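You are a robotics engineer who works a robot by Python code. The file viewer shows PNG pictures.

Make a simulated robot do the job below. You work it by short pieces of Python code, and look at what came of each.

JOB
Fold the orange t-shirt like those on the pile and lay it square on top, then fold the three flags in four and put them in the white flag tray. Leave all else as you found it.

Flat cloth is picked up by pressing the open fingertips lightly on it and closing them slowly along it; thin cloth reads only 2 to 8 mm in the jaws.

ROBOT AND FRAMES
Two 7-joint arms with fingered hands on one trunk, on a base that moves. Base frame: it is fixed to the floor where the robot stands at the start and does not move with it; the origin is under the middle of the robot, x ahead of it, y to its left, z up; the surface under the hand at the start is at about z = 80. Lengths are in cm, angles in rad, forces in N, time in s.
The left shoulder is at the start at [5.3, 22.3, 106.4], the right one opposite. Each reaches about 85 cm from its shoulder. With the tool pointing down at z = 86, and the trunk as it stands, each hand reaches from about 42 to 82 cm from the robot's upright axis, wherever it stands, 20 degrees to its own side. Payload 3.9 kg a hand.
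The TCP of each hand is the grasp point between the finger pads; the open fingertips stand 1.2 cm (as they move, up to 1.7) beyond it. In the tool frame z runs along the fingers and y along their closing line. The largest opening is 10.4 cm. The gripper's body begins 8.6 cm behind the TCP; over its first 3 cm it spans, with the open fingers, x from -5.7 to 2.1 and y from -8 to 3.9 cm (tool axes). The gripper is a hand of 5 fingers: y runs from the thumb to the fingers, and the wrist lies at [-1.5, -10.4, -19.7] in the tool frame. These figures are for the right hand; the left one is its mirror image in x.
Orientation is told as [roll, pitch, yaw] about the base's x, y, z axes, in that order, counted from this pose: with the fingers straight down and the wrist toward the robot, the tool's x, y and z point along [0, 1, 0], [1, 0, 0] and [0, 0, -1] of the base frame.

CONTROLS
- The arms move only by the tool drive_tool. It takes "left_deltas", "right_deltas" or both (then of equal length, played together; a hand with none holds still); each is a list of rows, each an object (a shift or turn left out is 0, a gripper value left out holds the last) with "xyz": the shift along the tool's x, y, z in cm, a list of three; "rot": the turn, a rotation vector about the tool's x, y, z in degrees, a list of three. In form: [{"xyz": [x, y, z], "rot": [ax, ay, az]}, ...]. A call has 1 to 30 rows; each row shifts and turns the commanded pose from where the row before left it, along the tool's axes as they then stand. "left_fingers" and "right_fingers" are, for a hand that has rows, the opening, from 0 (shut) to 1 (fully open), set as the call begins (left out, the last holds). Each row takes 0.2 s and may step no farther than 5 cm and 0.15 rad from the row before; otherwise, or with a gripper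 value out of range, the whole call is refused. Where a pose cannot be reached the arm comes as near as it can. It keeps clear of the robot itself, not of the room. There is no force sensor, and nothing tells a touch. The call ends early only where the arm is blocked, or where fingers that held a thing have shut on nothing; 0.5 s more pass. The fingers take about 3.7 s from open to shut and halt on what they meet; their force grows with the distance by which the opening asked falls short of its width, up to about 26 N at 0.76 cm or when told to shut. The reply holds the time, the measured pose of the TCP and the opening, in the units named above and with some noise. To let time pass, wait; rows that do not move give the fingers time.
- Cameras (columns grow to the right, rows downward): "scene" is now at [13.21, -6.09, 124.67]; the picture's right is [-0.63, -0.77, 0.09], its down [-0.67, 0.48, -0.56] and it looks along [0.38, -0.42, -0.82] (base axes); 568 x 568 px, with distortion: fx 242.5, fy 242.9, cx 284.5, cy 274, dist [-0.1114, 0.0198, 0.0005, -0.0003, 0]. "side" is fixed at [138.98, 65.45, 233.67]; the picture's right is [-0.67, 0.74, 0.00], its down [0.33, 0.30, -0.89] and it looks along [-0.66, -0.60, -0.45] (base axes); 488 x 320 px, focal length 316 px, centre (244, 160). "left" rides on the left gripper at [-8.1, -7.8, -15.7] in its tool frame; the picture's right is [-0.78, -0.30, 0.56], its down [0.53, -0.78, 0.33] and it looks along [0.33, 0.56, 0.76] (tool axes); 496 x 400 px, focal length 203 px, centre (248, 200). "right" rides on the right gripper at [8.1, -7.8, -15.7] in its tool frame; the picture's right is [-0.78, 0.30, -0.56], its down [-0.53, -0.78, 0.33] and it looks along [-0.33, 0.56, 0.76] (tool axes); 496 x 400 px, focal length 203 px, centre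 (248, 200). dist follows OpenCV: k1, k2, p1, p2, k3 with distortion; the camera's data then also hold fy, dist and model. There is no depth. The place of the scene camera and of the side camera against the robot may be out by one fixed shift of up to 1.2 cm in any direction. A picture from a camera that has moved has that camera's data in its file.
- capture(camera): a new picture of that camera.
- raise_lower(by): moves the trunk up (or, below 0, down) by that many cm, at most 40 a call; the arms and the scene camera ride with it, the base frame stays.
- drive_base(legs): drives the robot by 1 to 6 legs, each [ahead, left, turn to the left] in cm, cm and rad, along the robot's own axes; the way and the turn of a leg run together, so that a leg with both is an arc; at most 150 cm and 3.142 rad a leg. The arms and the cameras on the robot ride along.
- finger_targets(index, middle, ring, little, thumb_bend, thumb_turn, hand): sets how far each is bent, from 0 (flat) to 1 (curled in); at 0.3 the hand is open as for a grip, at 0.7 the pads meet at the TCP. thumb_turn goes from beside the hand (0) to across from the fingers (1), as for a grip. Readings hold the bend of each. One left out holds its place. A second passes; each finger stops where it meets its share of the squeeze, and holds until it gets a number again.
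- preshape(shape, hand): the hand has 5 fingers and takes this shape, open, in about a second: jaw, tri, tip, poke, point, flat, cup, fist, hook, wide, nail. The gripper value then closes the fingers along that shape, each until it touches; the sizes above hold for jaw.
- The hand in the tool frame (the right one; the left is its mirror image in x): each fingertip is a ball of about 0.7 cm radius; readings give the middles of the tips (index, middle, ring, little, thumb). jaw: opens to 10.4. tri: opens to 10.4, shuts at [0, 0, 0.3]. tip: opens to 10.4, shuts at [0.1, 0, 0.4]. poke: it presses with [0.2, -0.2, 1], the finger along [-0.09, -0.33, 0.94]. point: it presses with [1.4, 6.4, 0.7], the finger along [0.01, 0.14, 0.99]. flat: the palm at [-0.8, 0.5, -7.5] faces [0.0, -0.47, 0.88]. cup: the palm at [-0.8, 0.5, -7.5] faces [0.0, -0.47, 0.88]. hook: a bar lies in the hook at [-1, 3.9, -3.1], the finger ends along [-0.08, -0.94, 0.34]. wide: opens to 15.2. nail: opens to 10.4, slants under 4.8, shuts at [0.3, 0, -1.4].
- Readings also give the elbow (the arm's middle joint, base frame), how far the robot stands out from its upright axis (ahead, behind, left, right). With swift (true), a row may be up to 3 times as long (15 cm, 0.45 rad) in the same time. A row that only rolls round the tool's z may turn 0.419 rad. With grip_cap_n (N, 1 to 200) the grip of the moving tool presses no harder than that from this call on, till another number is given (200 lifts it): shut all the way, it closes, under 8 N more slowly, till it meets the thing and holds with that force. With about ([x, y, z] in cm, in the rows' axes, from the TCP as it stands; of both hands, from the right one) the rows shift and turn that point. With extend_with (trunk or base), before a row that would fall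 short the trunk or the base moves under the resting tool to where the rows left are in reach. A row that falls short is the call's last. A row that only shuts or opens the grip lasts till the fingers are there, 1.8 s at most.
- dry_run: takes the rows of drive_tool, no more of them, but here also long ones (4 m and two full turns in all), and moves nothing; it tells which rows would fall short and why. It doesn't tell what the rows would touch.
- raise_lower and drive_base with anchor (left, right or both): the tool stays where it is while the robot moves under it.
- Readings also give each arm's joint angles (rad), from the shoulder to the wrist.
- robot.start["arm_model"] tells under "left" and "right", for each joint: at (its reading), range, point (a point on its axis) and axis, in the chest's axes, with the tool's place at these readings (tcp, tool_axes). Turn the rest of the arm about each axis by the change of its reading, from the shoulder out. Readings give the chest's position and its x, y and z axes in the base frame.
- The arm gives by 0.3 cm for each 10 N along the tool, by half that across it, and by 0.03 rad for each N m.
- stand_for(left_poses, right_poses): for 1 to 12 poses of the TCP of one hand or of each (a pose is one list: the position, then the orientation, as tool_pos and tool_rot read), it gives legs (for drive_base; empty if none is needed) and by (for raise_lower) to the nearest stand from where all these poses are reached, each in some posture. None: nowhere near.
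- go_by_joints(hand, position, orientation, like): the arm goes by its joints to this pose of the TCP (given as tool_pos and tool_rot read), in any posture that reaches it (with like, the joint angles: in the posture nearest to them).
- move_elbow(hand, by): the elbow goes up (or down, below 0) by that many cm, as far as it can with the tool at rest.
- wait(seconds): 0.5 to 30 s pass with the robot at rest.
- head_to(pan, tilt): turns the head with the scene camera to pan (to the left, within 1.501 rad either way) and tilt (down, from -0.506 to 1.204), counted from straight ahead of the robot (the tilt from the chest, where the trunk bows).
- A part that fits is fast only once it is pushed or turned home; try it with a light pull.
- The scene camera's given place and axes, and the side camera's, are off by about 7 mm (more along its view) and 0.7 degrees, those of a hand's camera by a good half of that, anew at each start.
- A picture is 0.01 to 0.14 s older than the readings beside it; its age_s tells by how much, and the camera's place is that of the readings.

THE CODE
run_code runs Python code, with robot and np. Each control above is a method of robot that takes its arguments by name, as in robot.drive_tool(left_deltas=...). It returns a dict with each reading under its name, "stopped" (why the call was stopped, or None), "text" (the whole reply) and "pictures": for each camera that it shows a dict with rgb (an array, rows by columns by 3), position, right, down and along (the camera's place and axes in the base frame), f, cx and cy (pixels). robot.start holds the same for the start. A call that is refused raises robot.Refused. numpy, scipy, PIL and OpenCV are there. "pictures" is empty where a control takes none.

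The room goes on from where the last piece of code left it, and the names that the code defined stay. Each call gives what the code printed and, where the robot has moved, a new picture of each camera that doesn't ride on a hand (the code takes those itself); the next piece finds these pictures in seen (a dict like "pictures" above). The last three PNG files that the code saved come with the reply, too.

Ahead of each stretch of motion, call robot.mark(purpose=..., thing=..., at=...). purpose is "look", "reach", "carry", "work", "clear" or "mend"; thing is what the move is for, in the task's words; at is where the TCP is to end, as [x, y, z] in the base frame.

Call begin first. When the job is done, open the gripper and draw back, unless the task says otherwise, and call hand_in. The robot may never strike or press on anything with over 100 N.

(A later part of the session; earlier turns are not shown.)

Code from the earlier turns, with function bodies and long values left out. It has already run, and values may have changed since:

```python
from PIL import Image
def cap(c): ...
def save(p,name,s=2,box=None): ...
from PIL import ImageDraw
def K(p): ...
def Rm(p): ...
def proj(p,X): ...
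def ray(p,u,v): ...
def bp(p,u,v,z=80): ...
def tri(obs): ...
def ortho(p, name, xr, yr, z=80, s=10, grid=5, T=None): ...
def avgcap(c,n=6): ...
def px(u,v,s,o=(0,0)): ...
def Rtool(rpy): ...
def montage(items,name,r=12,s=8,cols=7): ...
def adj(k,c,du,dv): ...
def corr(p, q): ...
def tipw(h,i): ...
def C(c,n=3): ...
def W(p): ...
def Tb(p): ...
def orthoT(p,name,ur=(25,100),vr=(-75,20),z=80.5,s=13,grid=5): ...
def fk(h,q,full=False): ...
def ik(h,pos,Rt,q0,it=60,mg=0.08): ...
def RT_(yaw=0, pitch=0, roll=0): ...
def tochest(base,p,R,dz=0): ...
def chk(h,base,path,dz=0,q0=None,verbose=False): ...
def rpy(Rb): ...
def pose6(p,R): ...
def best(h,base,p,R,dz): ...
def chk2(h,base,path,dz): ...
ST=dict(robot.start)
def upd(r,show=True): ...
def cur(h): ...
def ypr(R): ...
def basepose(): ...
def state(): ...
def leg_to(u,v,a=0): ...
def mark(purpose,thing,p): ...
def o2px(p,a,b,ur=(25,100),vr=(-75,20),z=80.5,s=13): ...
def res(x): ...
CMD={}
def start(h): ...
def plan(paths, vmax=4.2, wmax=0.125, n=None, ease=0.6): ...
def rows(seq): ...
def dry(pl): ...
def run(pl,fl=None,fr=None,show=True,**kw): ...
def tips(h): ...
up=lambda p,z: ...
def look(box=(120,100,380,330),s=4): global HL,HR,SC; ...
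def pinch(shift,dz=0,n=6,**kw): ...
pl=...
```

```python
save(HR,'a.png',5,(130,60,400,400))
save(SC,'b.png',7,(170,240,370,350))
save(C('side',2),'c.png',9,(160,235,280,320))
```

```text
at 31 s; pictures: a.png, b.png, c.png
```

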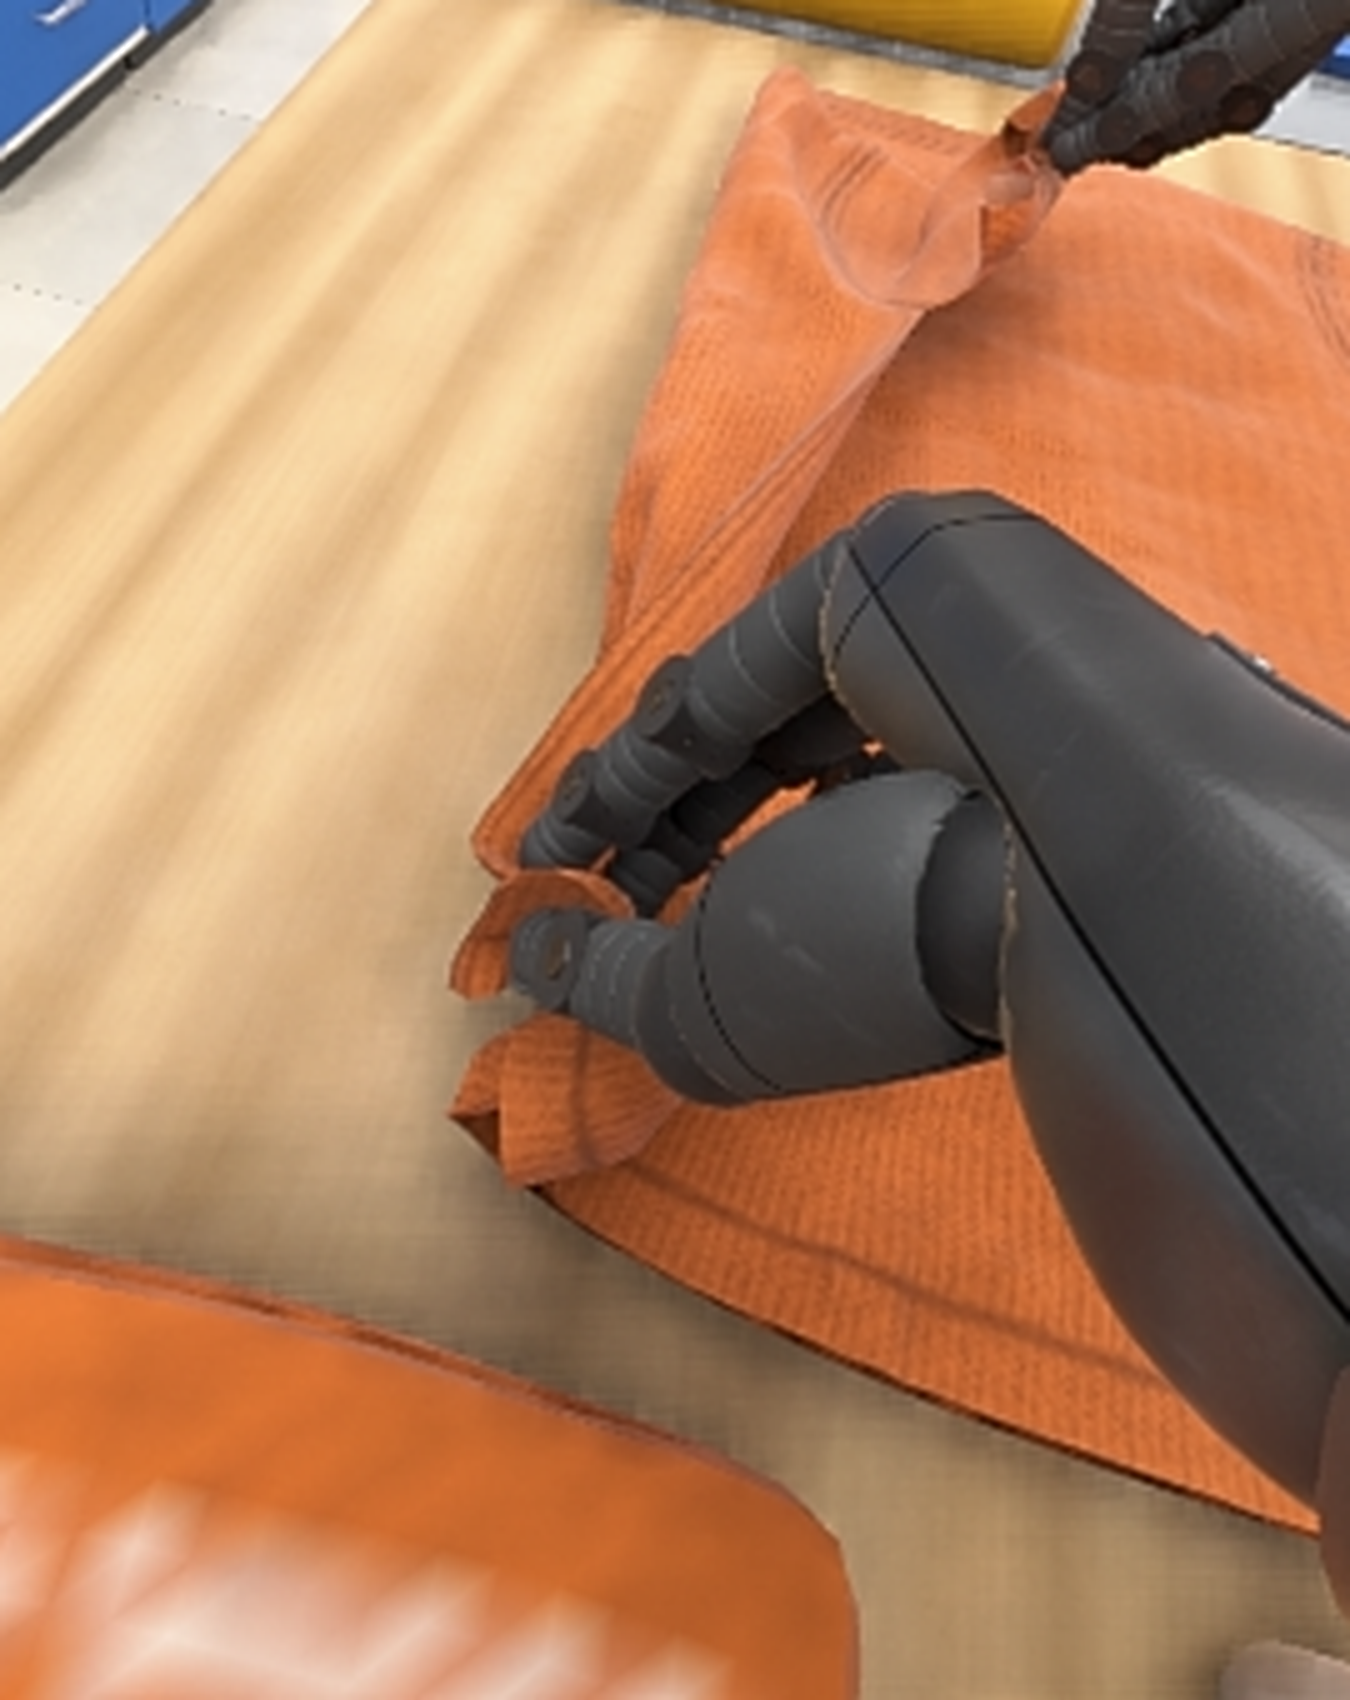

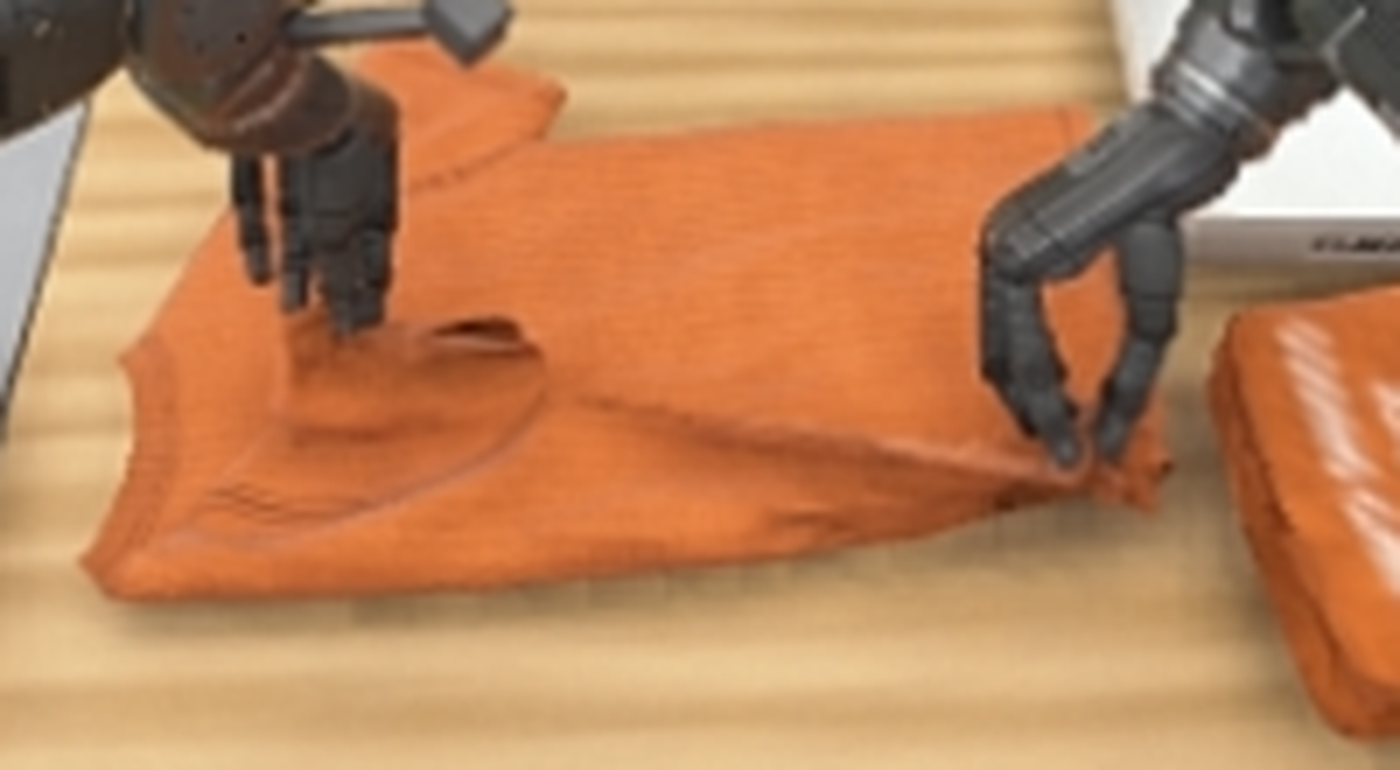

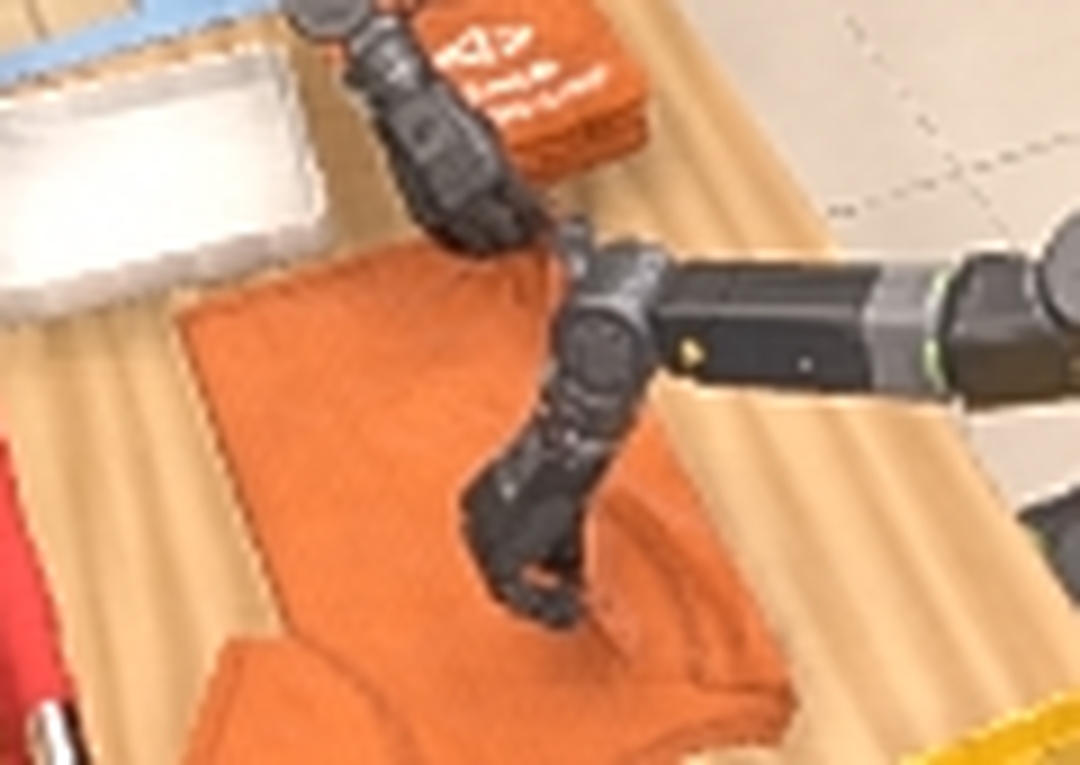

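```python
mark('work','orange t-shirt',cur('right')[0])
r=upd(robot.drive_base(legs=[[11,0,0]],anchor='both')); print(r['text'].split('clock')[0])
CMD.clear()
for roll in [50,58,65]:
    pl=plan({'left':[([60.4,-2.2,83.2],RT_(-12,25))],'right':[([52,-33.2,85.4],RT_(88,0,roll))]},vmax=2.2)
    dry(pl)
```

```text
left [59.71 -1.99 86.02] ypr [-10.   18.3  -0.2] open 0.0 q [ 1.31  0.66 -1.64  1.66  1.06 -1.15  0.95] elbow [ 40.  25. 115.]
right [ 50.46 -32.56  84.99] ypr [88.1  0.2 30.9] open 0.0 q [ 0.88  0.64 -1.05  1.28  1.84 -1.53 -0.89] elbow [ 35. -57. 106.]
base [ 1.220e+01 -1.616e+01 -5.000e-03] chest [  9.4 -16.2 122.5] bow -0.0125 travel [-33.9, 5.3] t 34.3

4 rows: every row is in reach
left fingertips at the last pose, as now bent (base frame): [[53.8, -27.1, 82.9], [55.2, -25.8, 82.6], [55.8, -24.4, 83.2], [57.4, -23.6, 84.2], [54.0, -26.2, 83.1]]
right fingertips at the last pose, as now bent (base frame): [[33.6, -50.6, 85.5], [34.4, -51.4, 84.2], [35.5, -52.4, 83.3], [37.4, -52.9, 82.9], [33.2, -52.4, 85.1]]
5 rows: every row is in reach
left fingertips at the last pose, as now bent (base frame): [[53.8, -27.1, 83.0], [55.2, -25.8, 82.6], [55.8, -24.4, 83.2], [57.4, -23.6, 84.2], [54.0, -26.2, 83.1]]
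right fingertips at the last pose, as now bent (base frame): [[33.6, -50.6, 85.7], [34.3, -51.3, 84.2], [35.2, -52.2, 83.1], [37.0, -52.8, 82.4], [33.2, -52.4, 85.2]]
6 rows: right hand would fall short: row 6 (row 6: joint 6 at its end (1 is at the shoulder); short by 0.2 cm and 0.07 rad; the last pose is in reach with the trunk moved by -10.0 cm; with extend_with the robot looks for a place from which the rows are in reach)
left fingertips at the last pose, as now bent (base frame): [[53.8, -27.1, 83.0], [55.2, -25.8, 82.6], [55.8, -24.4, 83.2], [57.4, -23.6, 84.2], [54.0, -26.2, 83.1]]
right fingertips at the last pose, as now bent (base frame): [[33.6, -50.7, 85.7], [34.1, -51.2, 84.2], [35.0, -52.1, 83.0], [36.7, -52.6, 82.0], [33.2, -52.4, 85.2]]
at 34 s; pictures: scene, side
```

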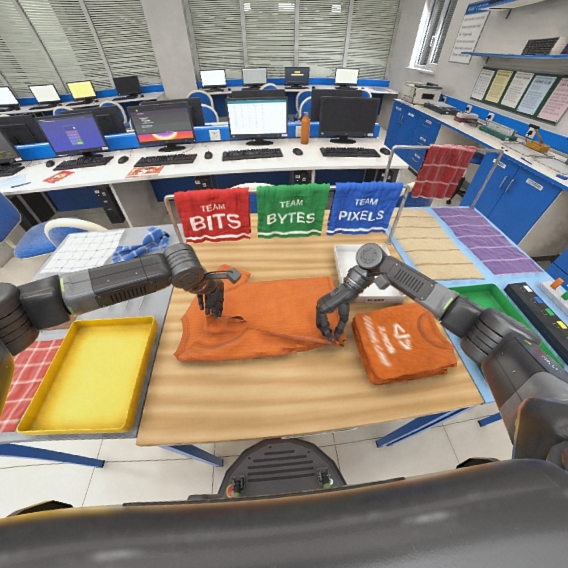

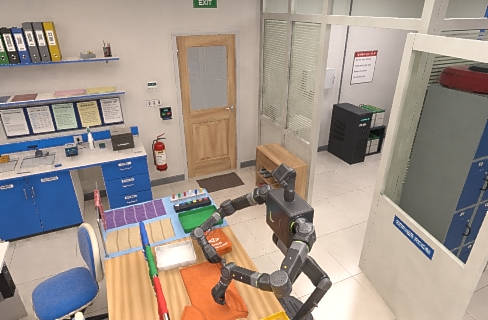

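```python
def go(paths,fl=None,fr=None,kw={},show=True,**pk):
    pl=plan(paths,**pk)
    k={h+'_deltas':rows(s[::max(1,int(np.ceil((len(s)-1)/29)))]+([s[-1]] if len(s)>30 else [])) for h,s in pl.items()}
    t=robot.dry_run(**k)['text']
    if 'every row is in reach' not in t and 'extend_with' not in kw:
        raise RuntimeError('not run: '+t.split('\nleft fingertips')[0].split('\nright fingertips')[0])
    return run(pl,fl,fr,show=show,**kw)
mark('work','orange t-shirt',[52,-33.2,85])
go({'left':[([60.4,-2.2,83.2],RT_(-12,25))],'right':[([52,-33.2,84.9],RT_(88,0,56))]},vmax=2.2,wmax=0.1)
look((60,40,440,360),2.7)
orthoT(SC,'a.png')
```

```text
left err [ 0.04  0.02 -0.01] rot err [-0.3  0.2 -0.1]
right err [ 0.15 -0.   -0.04] rot err [-0.2  0.1 -0.1]
left [60.44 -2.18 83.19] ypr [-12.3  25.1  -0.4] open 0.0 q [ 1.28  0.57 -1.64  1.47  1.19 -1.16  0.78] elbow [ 41.  22. 114.]
right [ 52.15 -33.2   84.86] ypr [87.9  0.2 56.1] open 0.0 q [ 1.03  0.28 -1.1   0.44  1.92 -1.94 -1.05] elbow [ 41. -46. 106.]
base [ 1.2191e+01 -1.6164e+01 -5.0000e-03] chest [  9.5 -16.2 122.5] bow -0.0136 travel [-33.9, 5.3] t 35.9
at 36 s; pictures: scene, side, hands.png, a.png
```

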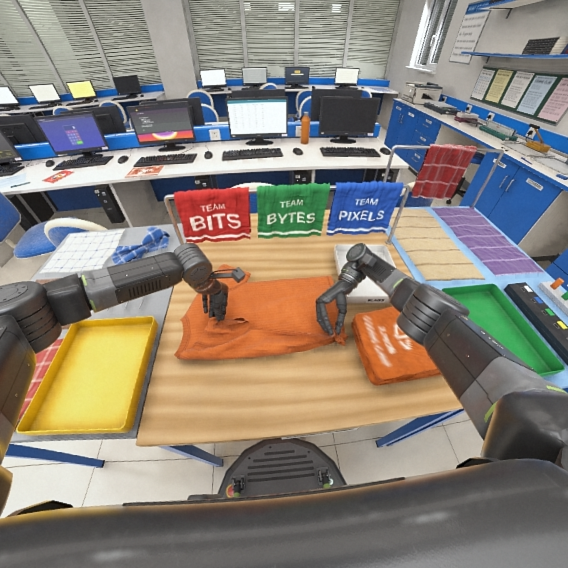

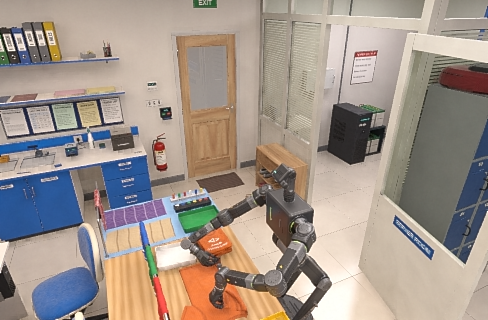

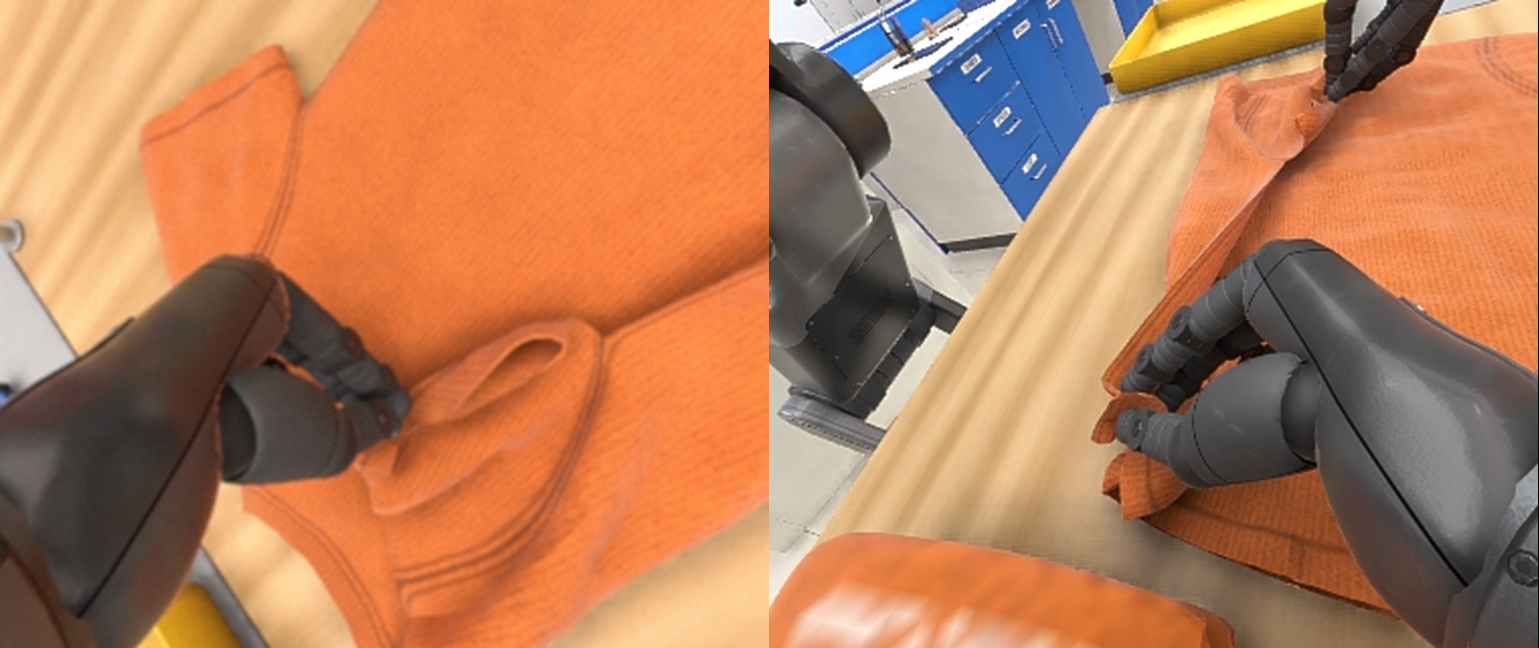

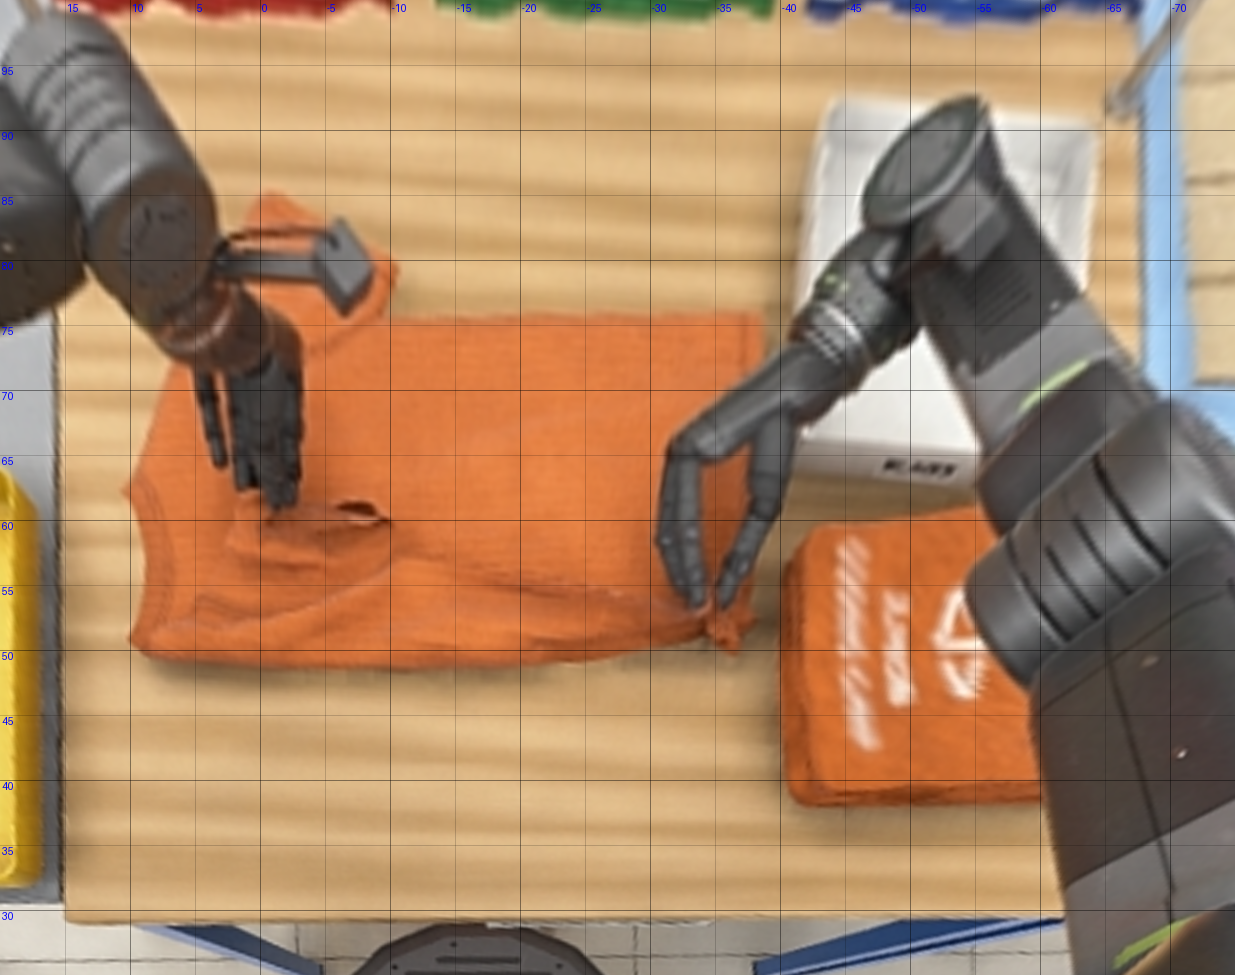

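```python
mark('clear','orange t-shirt',[66,-2,89])
def hold(pl,n):
    return {h:[s[0]]*n+s for h,s in pl.items()}
pl=plan({'left':[([63.5,-2.4,83.6],RT_(-12,20)),([67,-2.4,89],RT_(-12,10))],'right':[([55,-33.2,86.2],RT_(88,0,50)),([59,-32,91],RT_(80,0,30))]},vmax=2.2,wmax=0.12)
dry(pl)
run(hold(pl,2),0.4,0.4)
look((60,40,440,360),2.7)
orthoT(SC,'a.png')
```

```text
6 rows: every row is in reach
left fingertips at the last pose, as now bent (base frame): [[59.8, -30.0, 88.7], [61.4, -28.9, 88.4], [61.7, -27.3, 88.9], [63.1, -26.3, 90.2], [60.1, -29.2, 88.8]]
right fingertips at the last pose, as now bent (base frame): [[40.6, -52.3, 90.9], [41.6, -53.4, 90.0], [42.8, -54.6, 89.7], [44.6, -55.5, 89.9], [40.0, -54.1, 90.7]]
left err [ 0.09 -0.    0.02] rot err [ 0.1 -0.2 -0.2]
right err [ 0.03  0.01 -0.07] rot err [-0.1 -0.2  0.3]
left [67.09 -2.4  89.02] ypr [-12.1   9.8   0.1] open 4.13 q [ 1.35  0.61 -1.61  1.5   1.04 -1.05  0.83] elbow [ 41.  23. 116.]
right [ 59.03 -31.99  90.93] ypr [80.3  0.1 29.8] open 4.08 q [ 1.08  0.52 -1.05  1.01  1.88 -1.58 -0.86] elbow [ 39. -54. 109.]
base [ 1.2191e+01 -1.6164e+01 -5.0000e-03] chest [  9.5 -16.2 122.4] bow -0.0135 travel [-33.9, 5.3] t 38.8
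at 39 s; pictures: scene, side, hands.png, a.png
```

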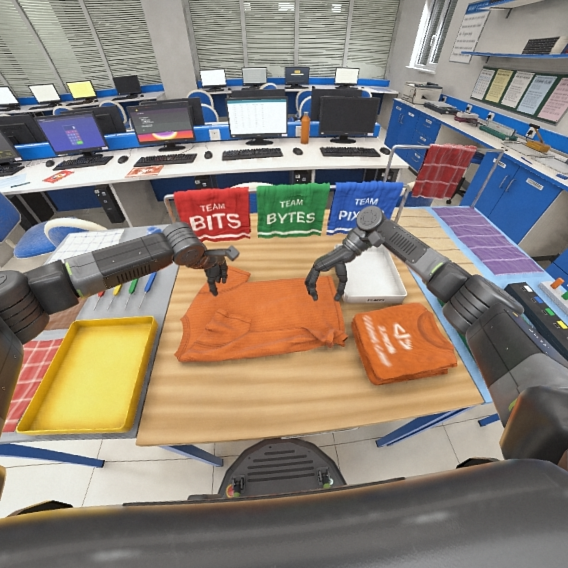

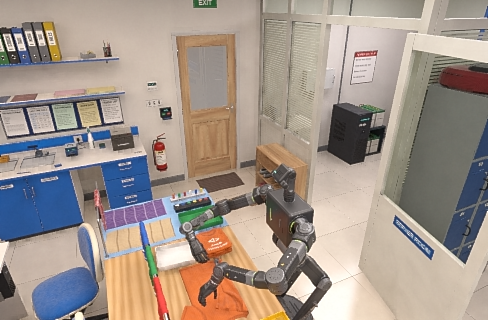

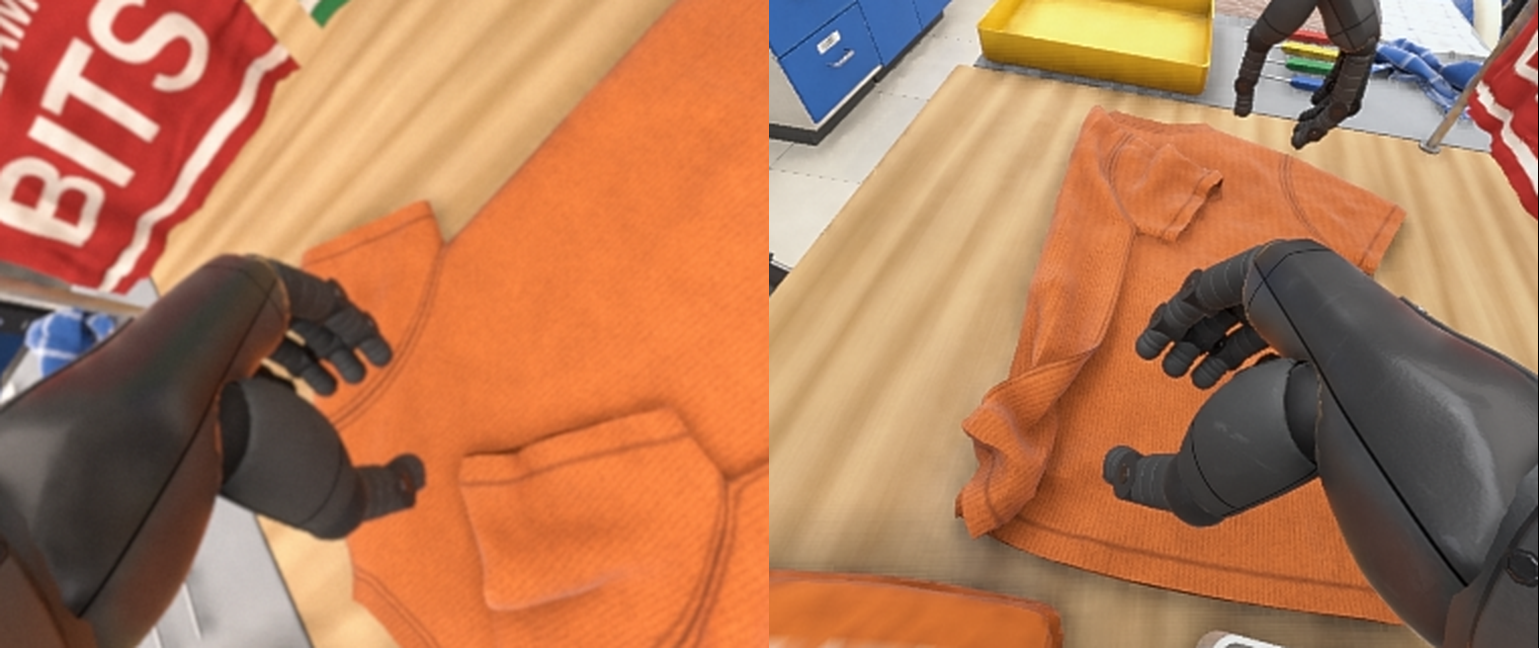

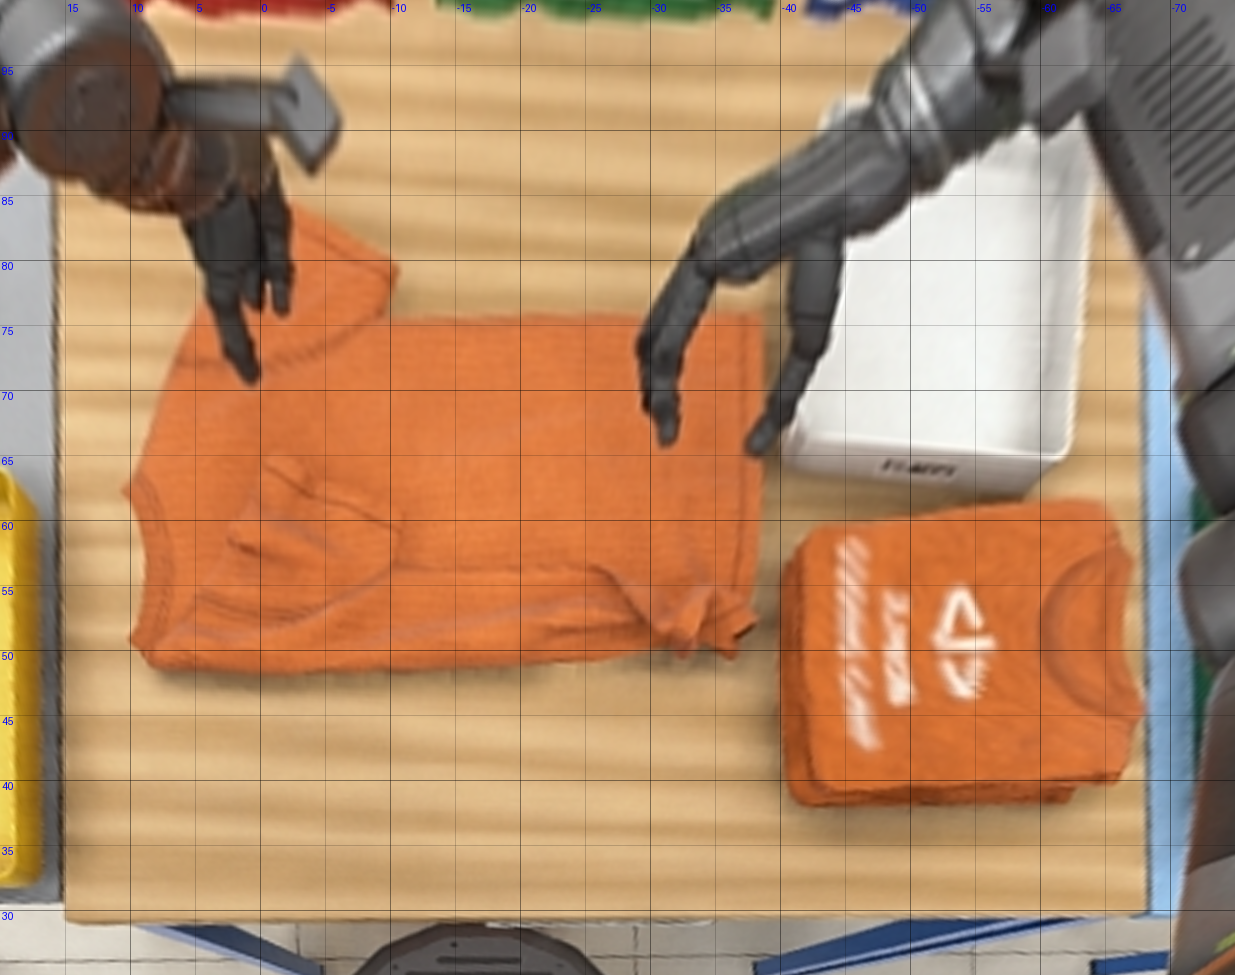

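```python
HR=C('right',6); SC=C('scene',6)
save(HR,'a.png',9,(130,190,250,330))
orthoT(HR,'b.png',(44,62),(-44,-18),z=82.5,s=36,grid=2)
orthoT(SC,'c.png',(44,62),(-44,-18),z=82.5,s=36,grid=2)
print(Tb(HR['position']),Tb(SC['position']))
```

```text
[ 58.46322152 -39.66372768 108.12460909] [ 20.0388623  -17.59614806 141.64869366]
at 39 s; pictures: a.png, b.png, c.png
```

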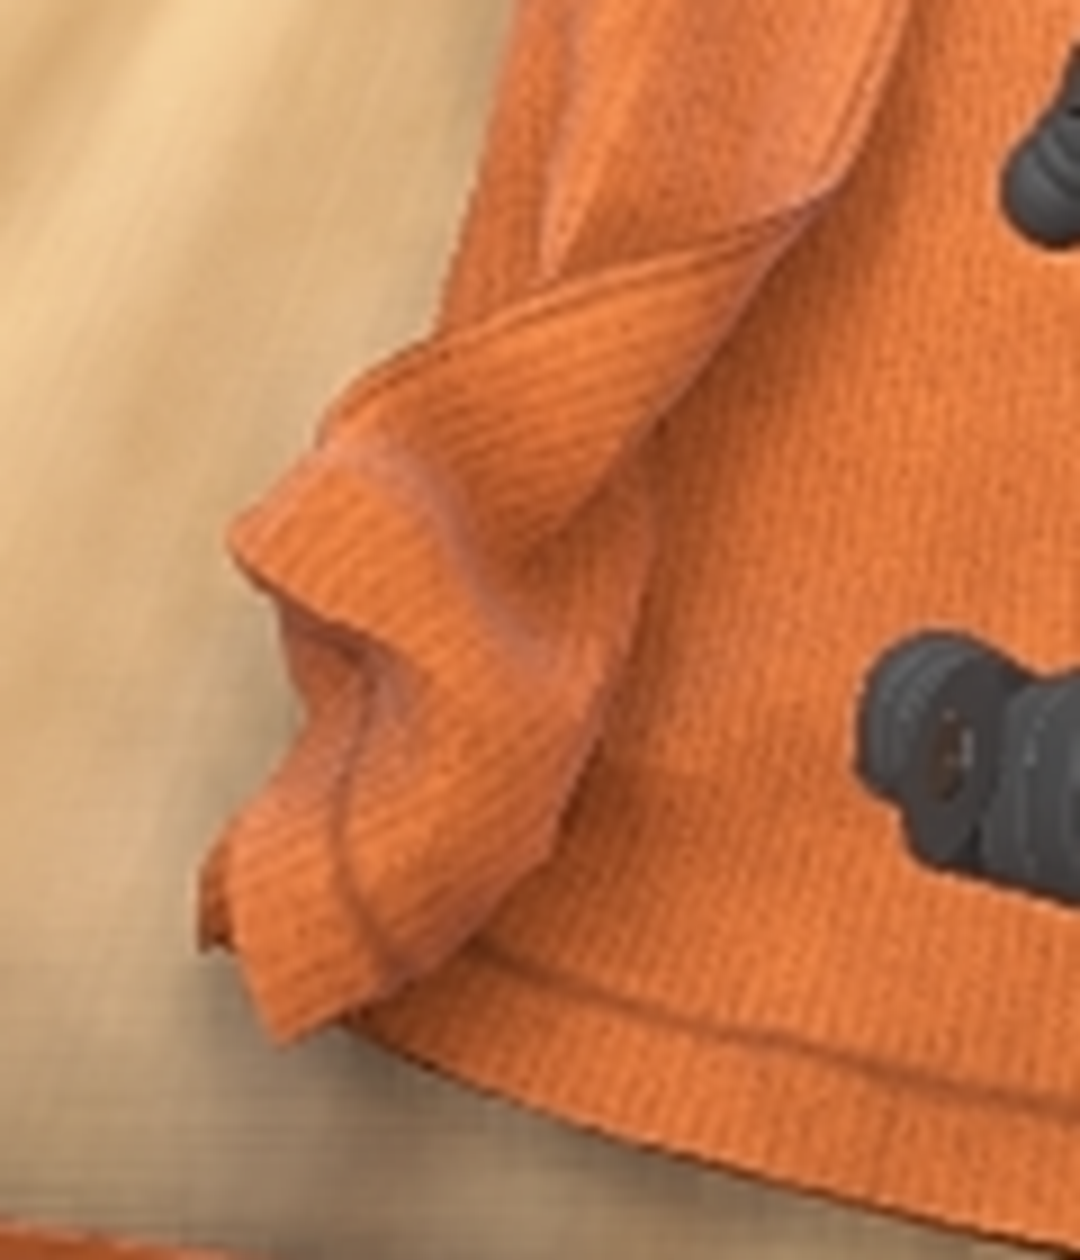

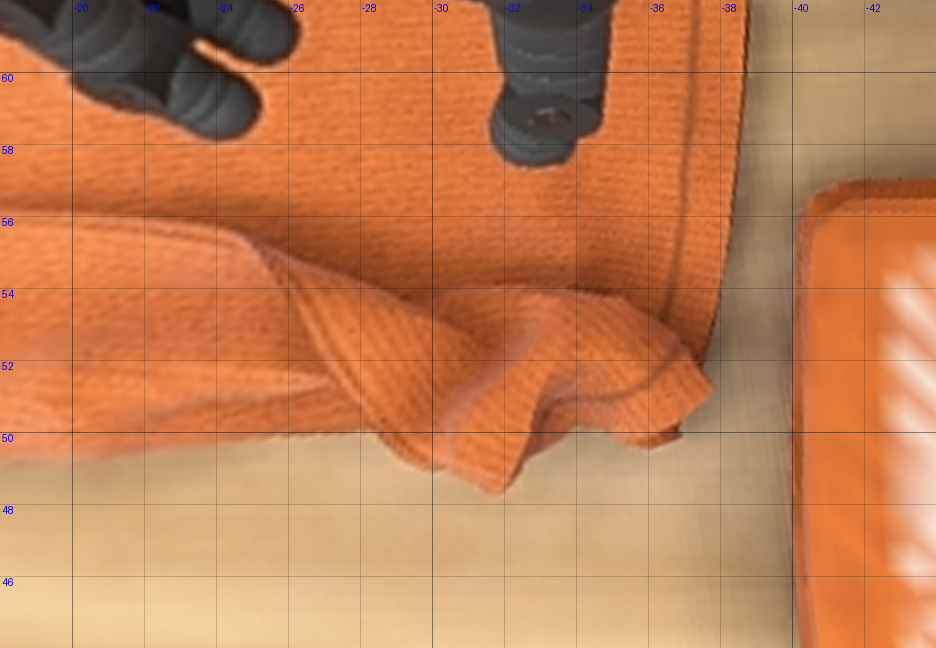

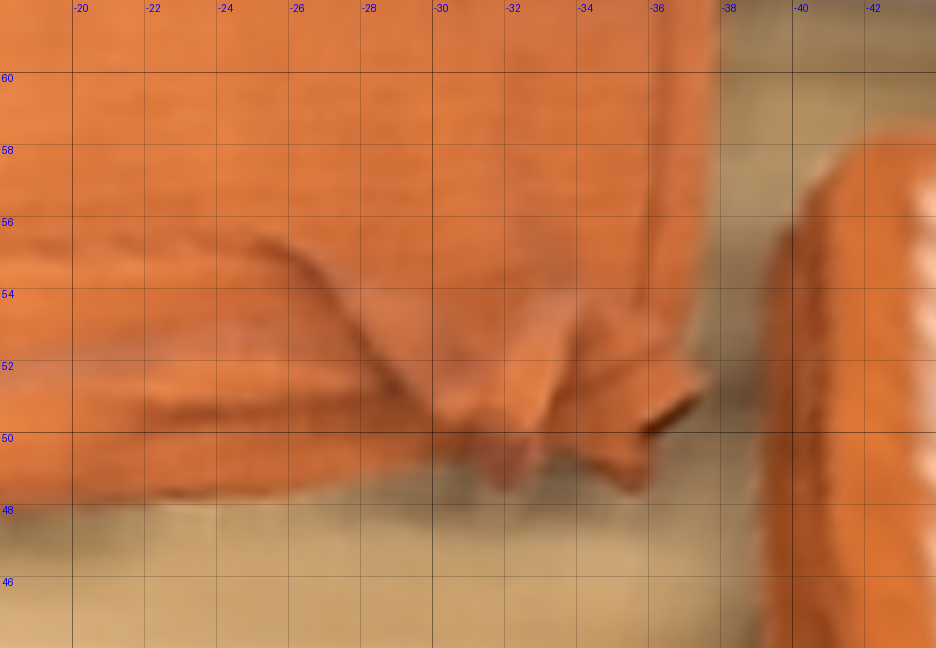

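```python
Rg=RT_(-15,-35); Pp=np.array([50.0,-32.0,83.0]); G=Pp-0.4*Rg[:,2]
hd=np.array([np.cos(np.radians(-15)),np.sin(np.radians(-15)),0])
mark('mend','orange t-shirt',G)
go({'right':[([50,-31,89],RT_(20,-20,10)),(G-3.2*hd+[0,0,1.0],RT_(-15,-35)),(G-1.6*hd,Rg),(G,Rg)]},fr=0.31,vmax=2.0,wmax=0.13)
print(tips('right').round(1))
look()
```

```text
right err [0.   0.   0.03] rot err [-0.  -0.1  0. ]
left [67.   -2.35 88.99] ypr [-12.1   9.9   0.1] open 4.13 q [ 1.35  0.6  -1.61  1.49  1.04 -1.05  0.83] elbow [ 41.  23. 116.]
right [ 49.78 -31.94  83.36] ypr [-15.  -35.1   0. ] open 3.32 q [-0.19  0.38 -0.7   2.09 -1.   -1.12  1.26] elbow [  8. -49.  92.]
base [ 1.2191e+01 -1.6164e+01 -5.0000e-03] chest [  9.3 -16.2 122.4] bow -0.0119 travel [-33.9, 5.3] t 43.3
[[ 52.  -31.9  84.3]
 [ 51.6 -33.5  84.3]
 [ 51.  -35.   84.7]
 [ 50.  -36.3  85.9]
 [ 48.  -31.4  81.7]]
at 43 s; pictures: scene, side, hands.png
```

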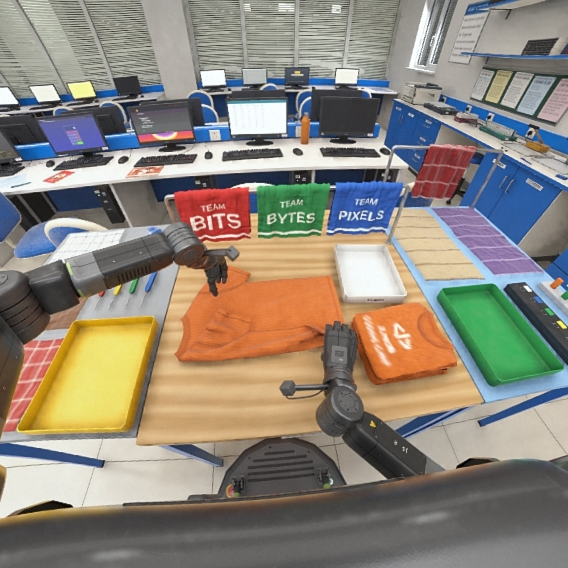

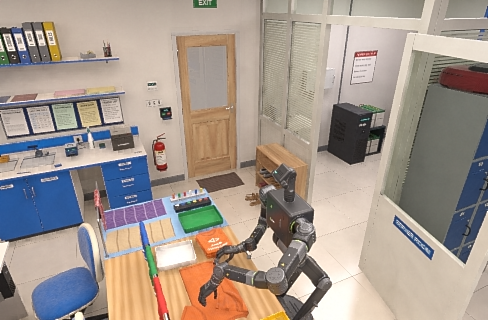

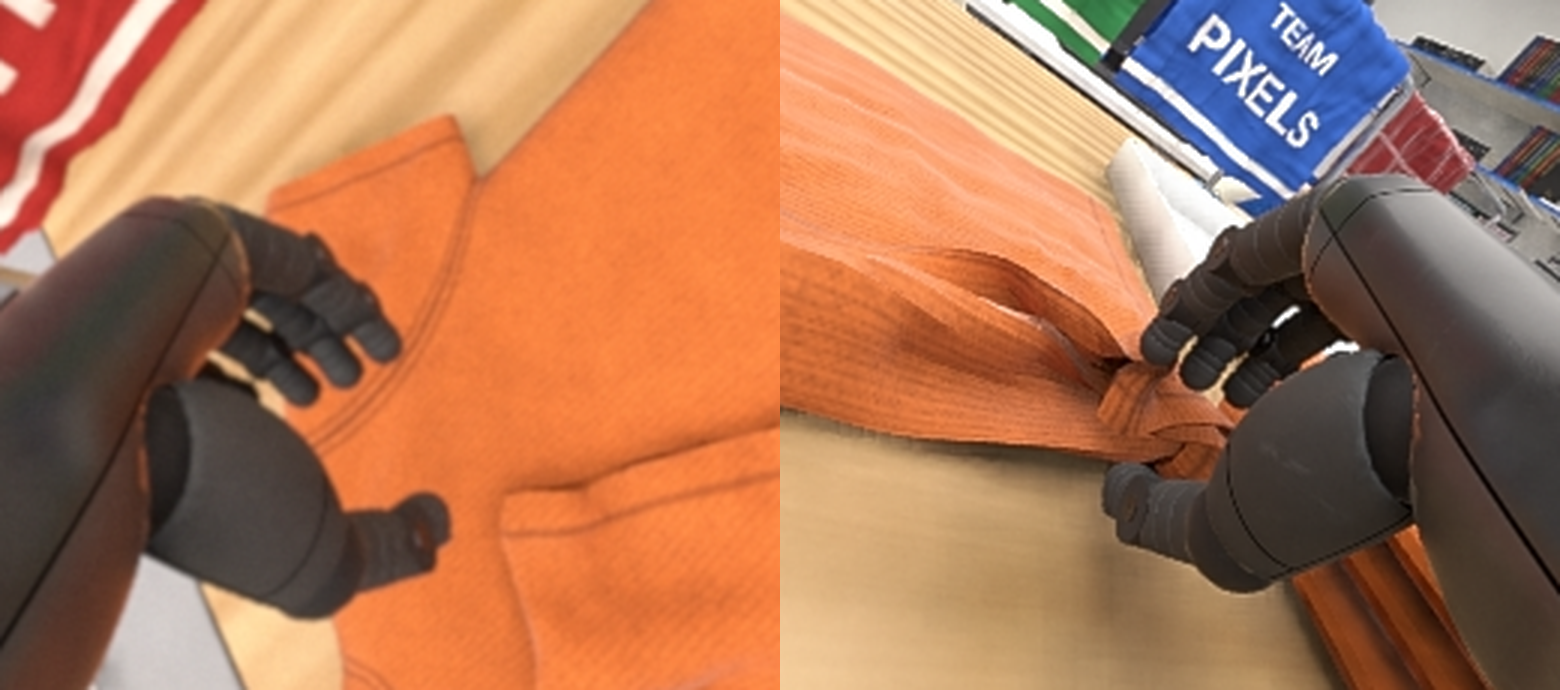

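```python
HR=C('right',6)
im=Image.fromarray(HR['rgb']).crop((190,180,300,290)).resize((1100,1100),Image.LANCZOS); d=ImageDraw.Draw(im)
for X,c in [([48.3,-31.8,82.55],'blue'),(Pp,'green'),([49.6,-36,81.2],'yellow')]:
    u,v=(proj(HR,W(X))+0.5-[190,180])*10; d.ellipse([u-6,v-6,u+6,v+6],fill=c)
im.save('a.png'); print(Tb(HR['position']))
```

```text
[ 37.30622439 -20.35112718  91.39074764]
at 43 s; pictures: a.png
```

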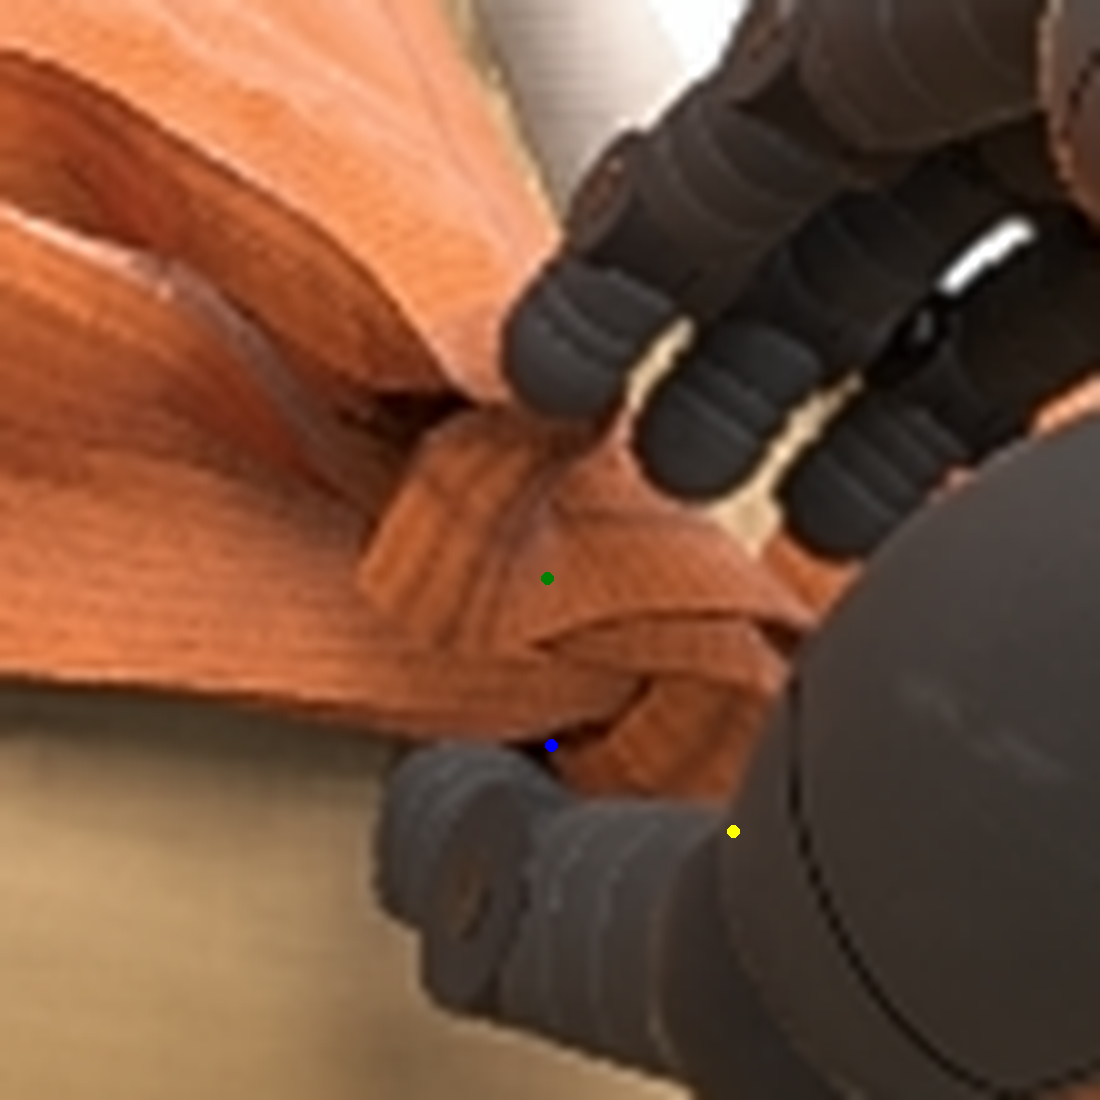

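```python
mark('mend','orange t-shirt',[50,-36,89])
run(plan({'right':[(G+0.7*hd,Rg)]},n=7,ease=0.3),fr=0,grip_cap_n=8)
print(ST['right_fingertips'])
look()
```

```text
right err [ 0.04  0.03 -0.01] rot err [-0.  -0.   0.2]
left [67.01 -2.36 88.99] ypr [-12.1   9.9   0.1] open 4.13 q [ 1.35  0.6  -1.61  1.49  1.04 -1.05  0.83] elbow [ 41.  23. 116.]
right [ 50.49 -32.09  83.32] ypr [-14.8 -35.    0. ] open 0.0 q [-0.17  0.37 -0.69  2.08 -0.99 -1.11  1.26] elbow [  9. -49.  92.]
base [ 1.2191e+01 -1.6164e+01 -5.0000e-03] chest [  9.3 -16.2 122.4] bow -0.0119 travel [-33.9, 5.3] t 46.3
[[0.58, 0.4, 0.36], [-1.01, -0.04, 0.37], [-2.68, 0.0, 0.13], [-4.15, 0.04, -1.28], [0.01, -0.38, 0.27]]
at 46 s; pictures: scene, side, hands.png
```

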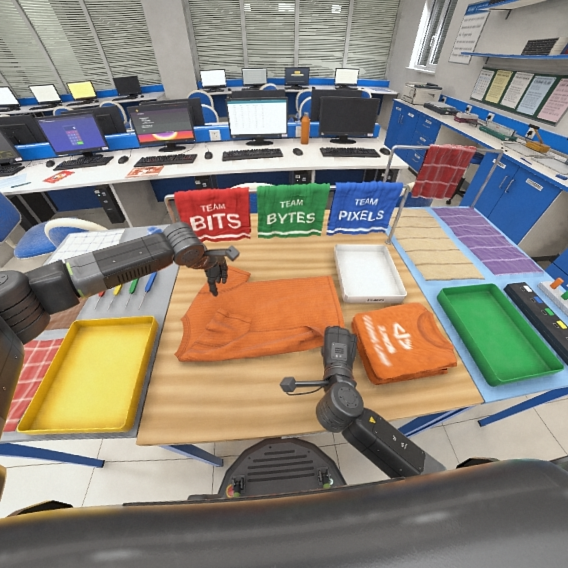

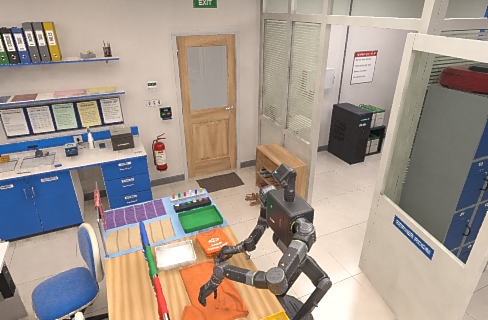

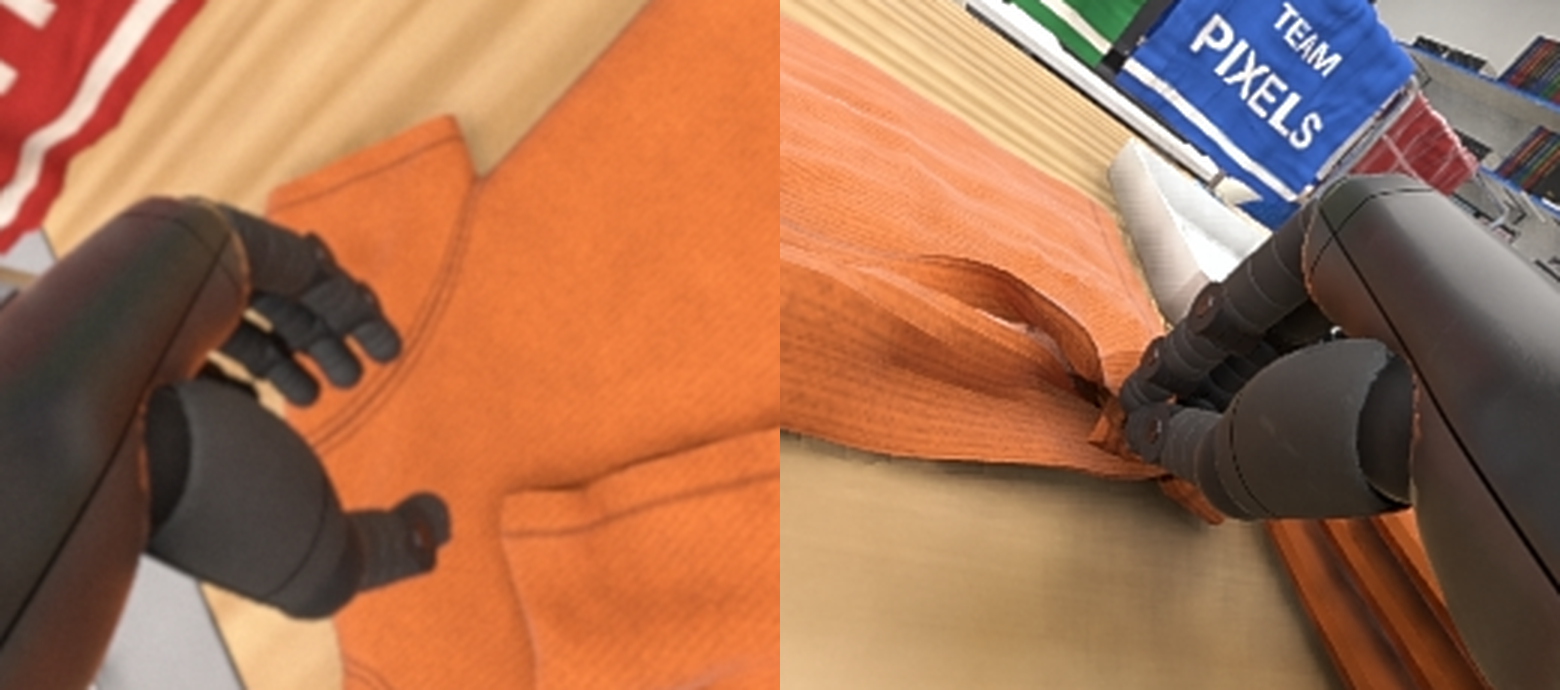

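```python
HRp=HR
HR=C('right',6)
save(HR,'a.png',10,(190,180,300,290))
print(tips('right').round(1))
```

```text
[[ 51.2 -31.7  83.3]
 [ 50.4 -33.1  83. ]
 [ 49.9 -34.7  83.2]
 [ 48.8 -35.9  84.4]
 [ 50.3 -32.   82.9]]
at 47 s; pictures: a.png
```

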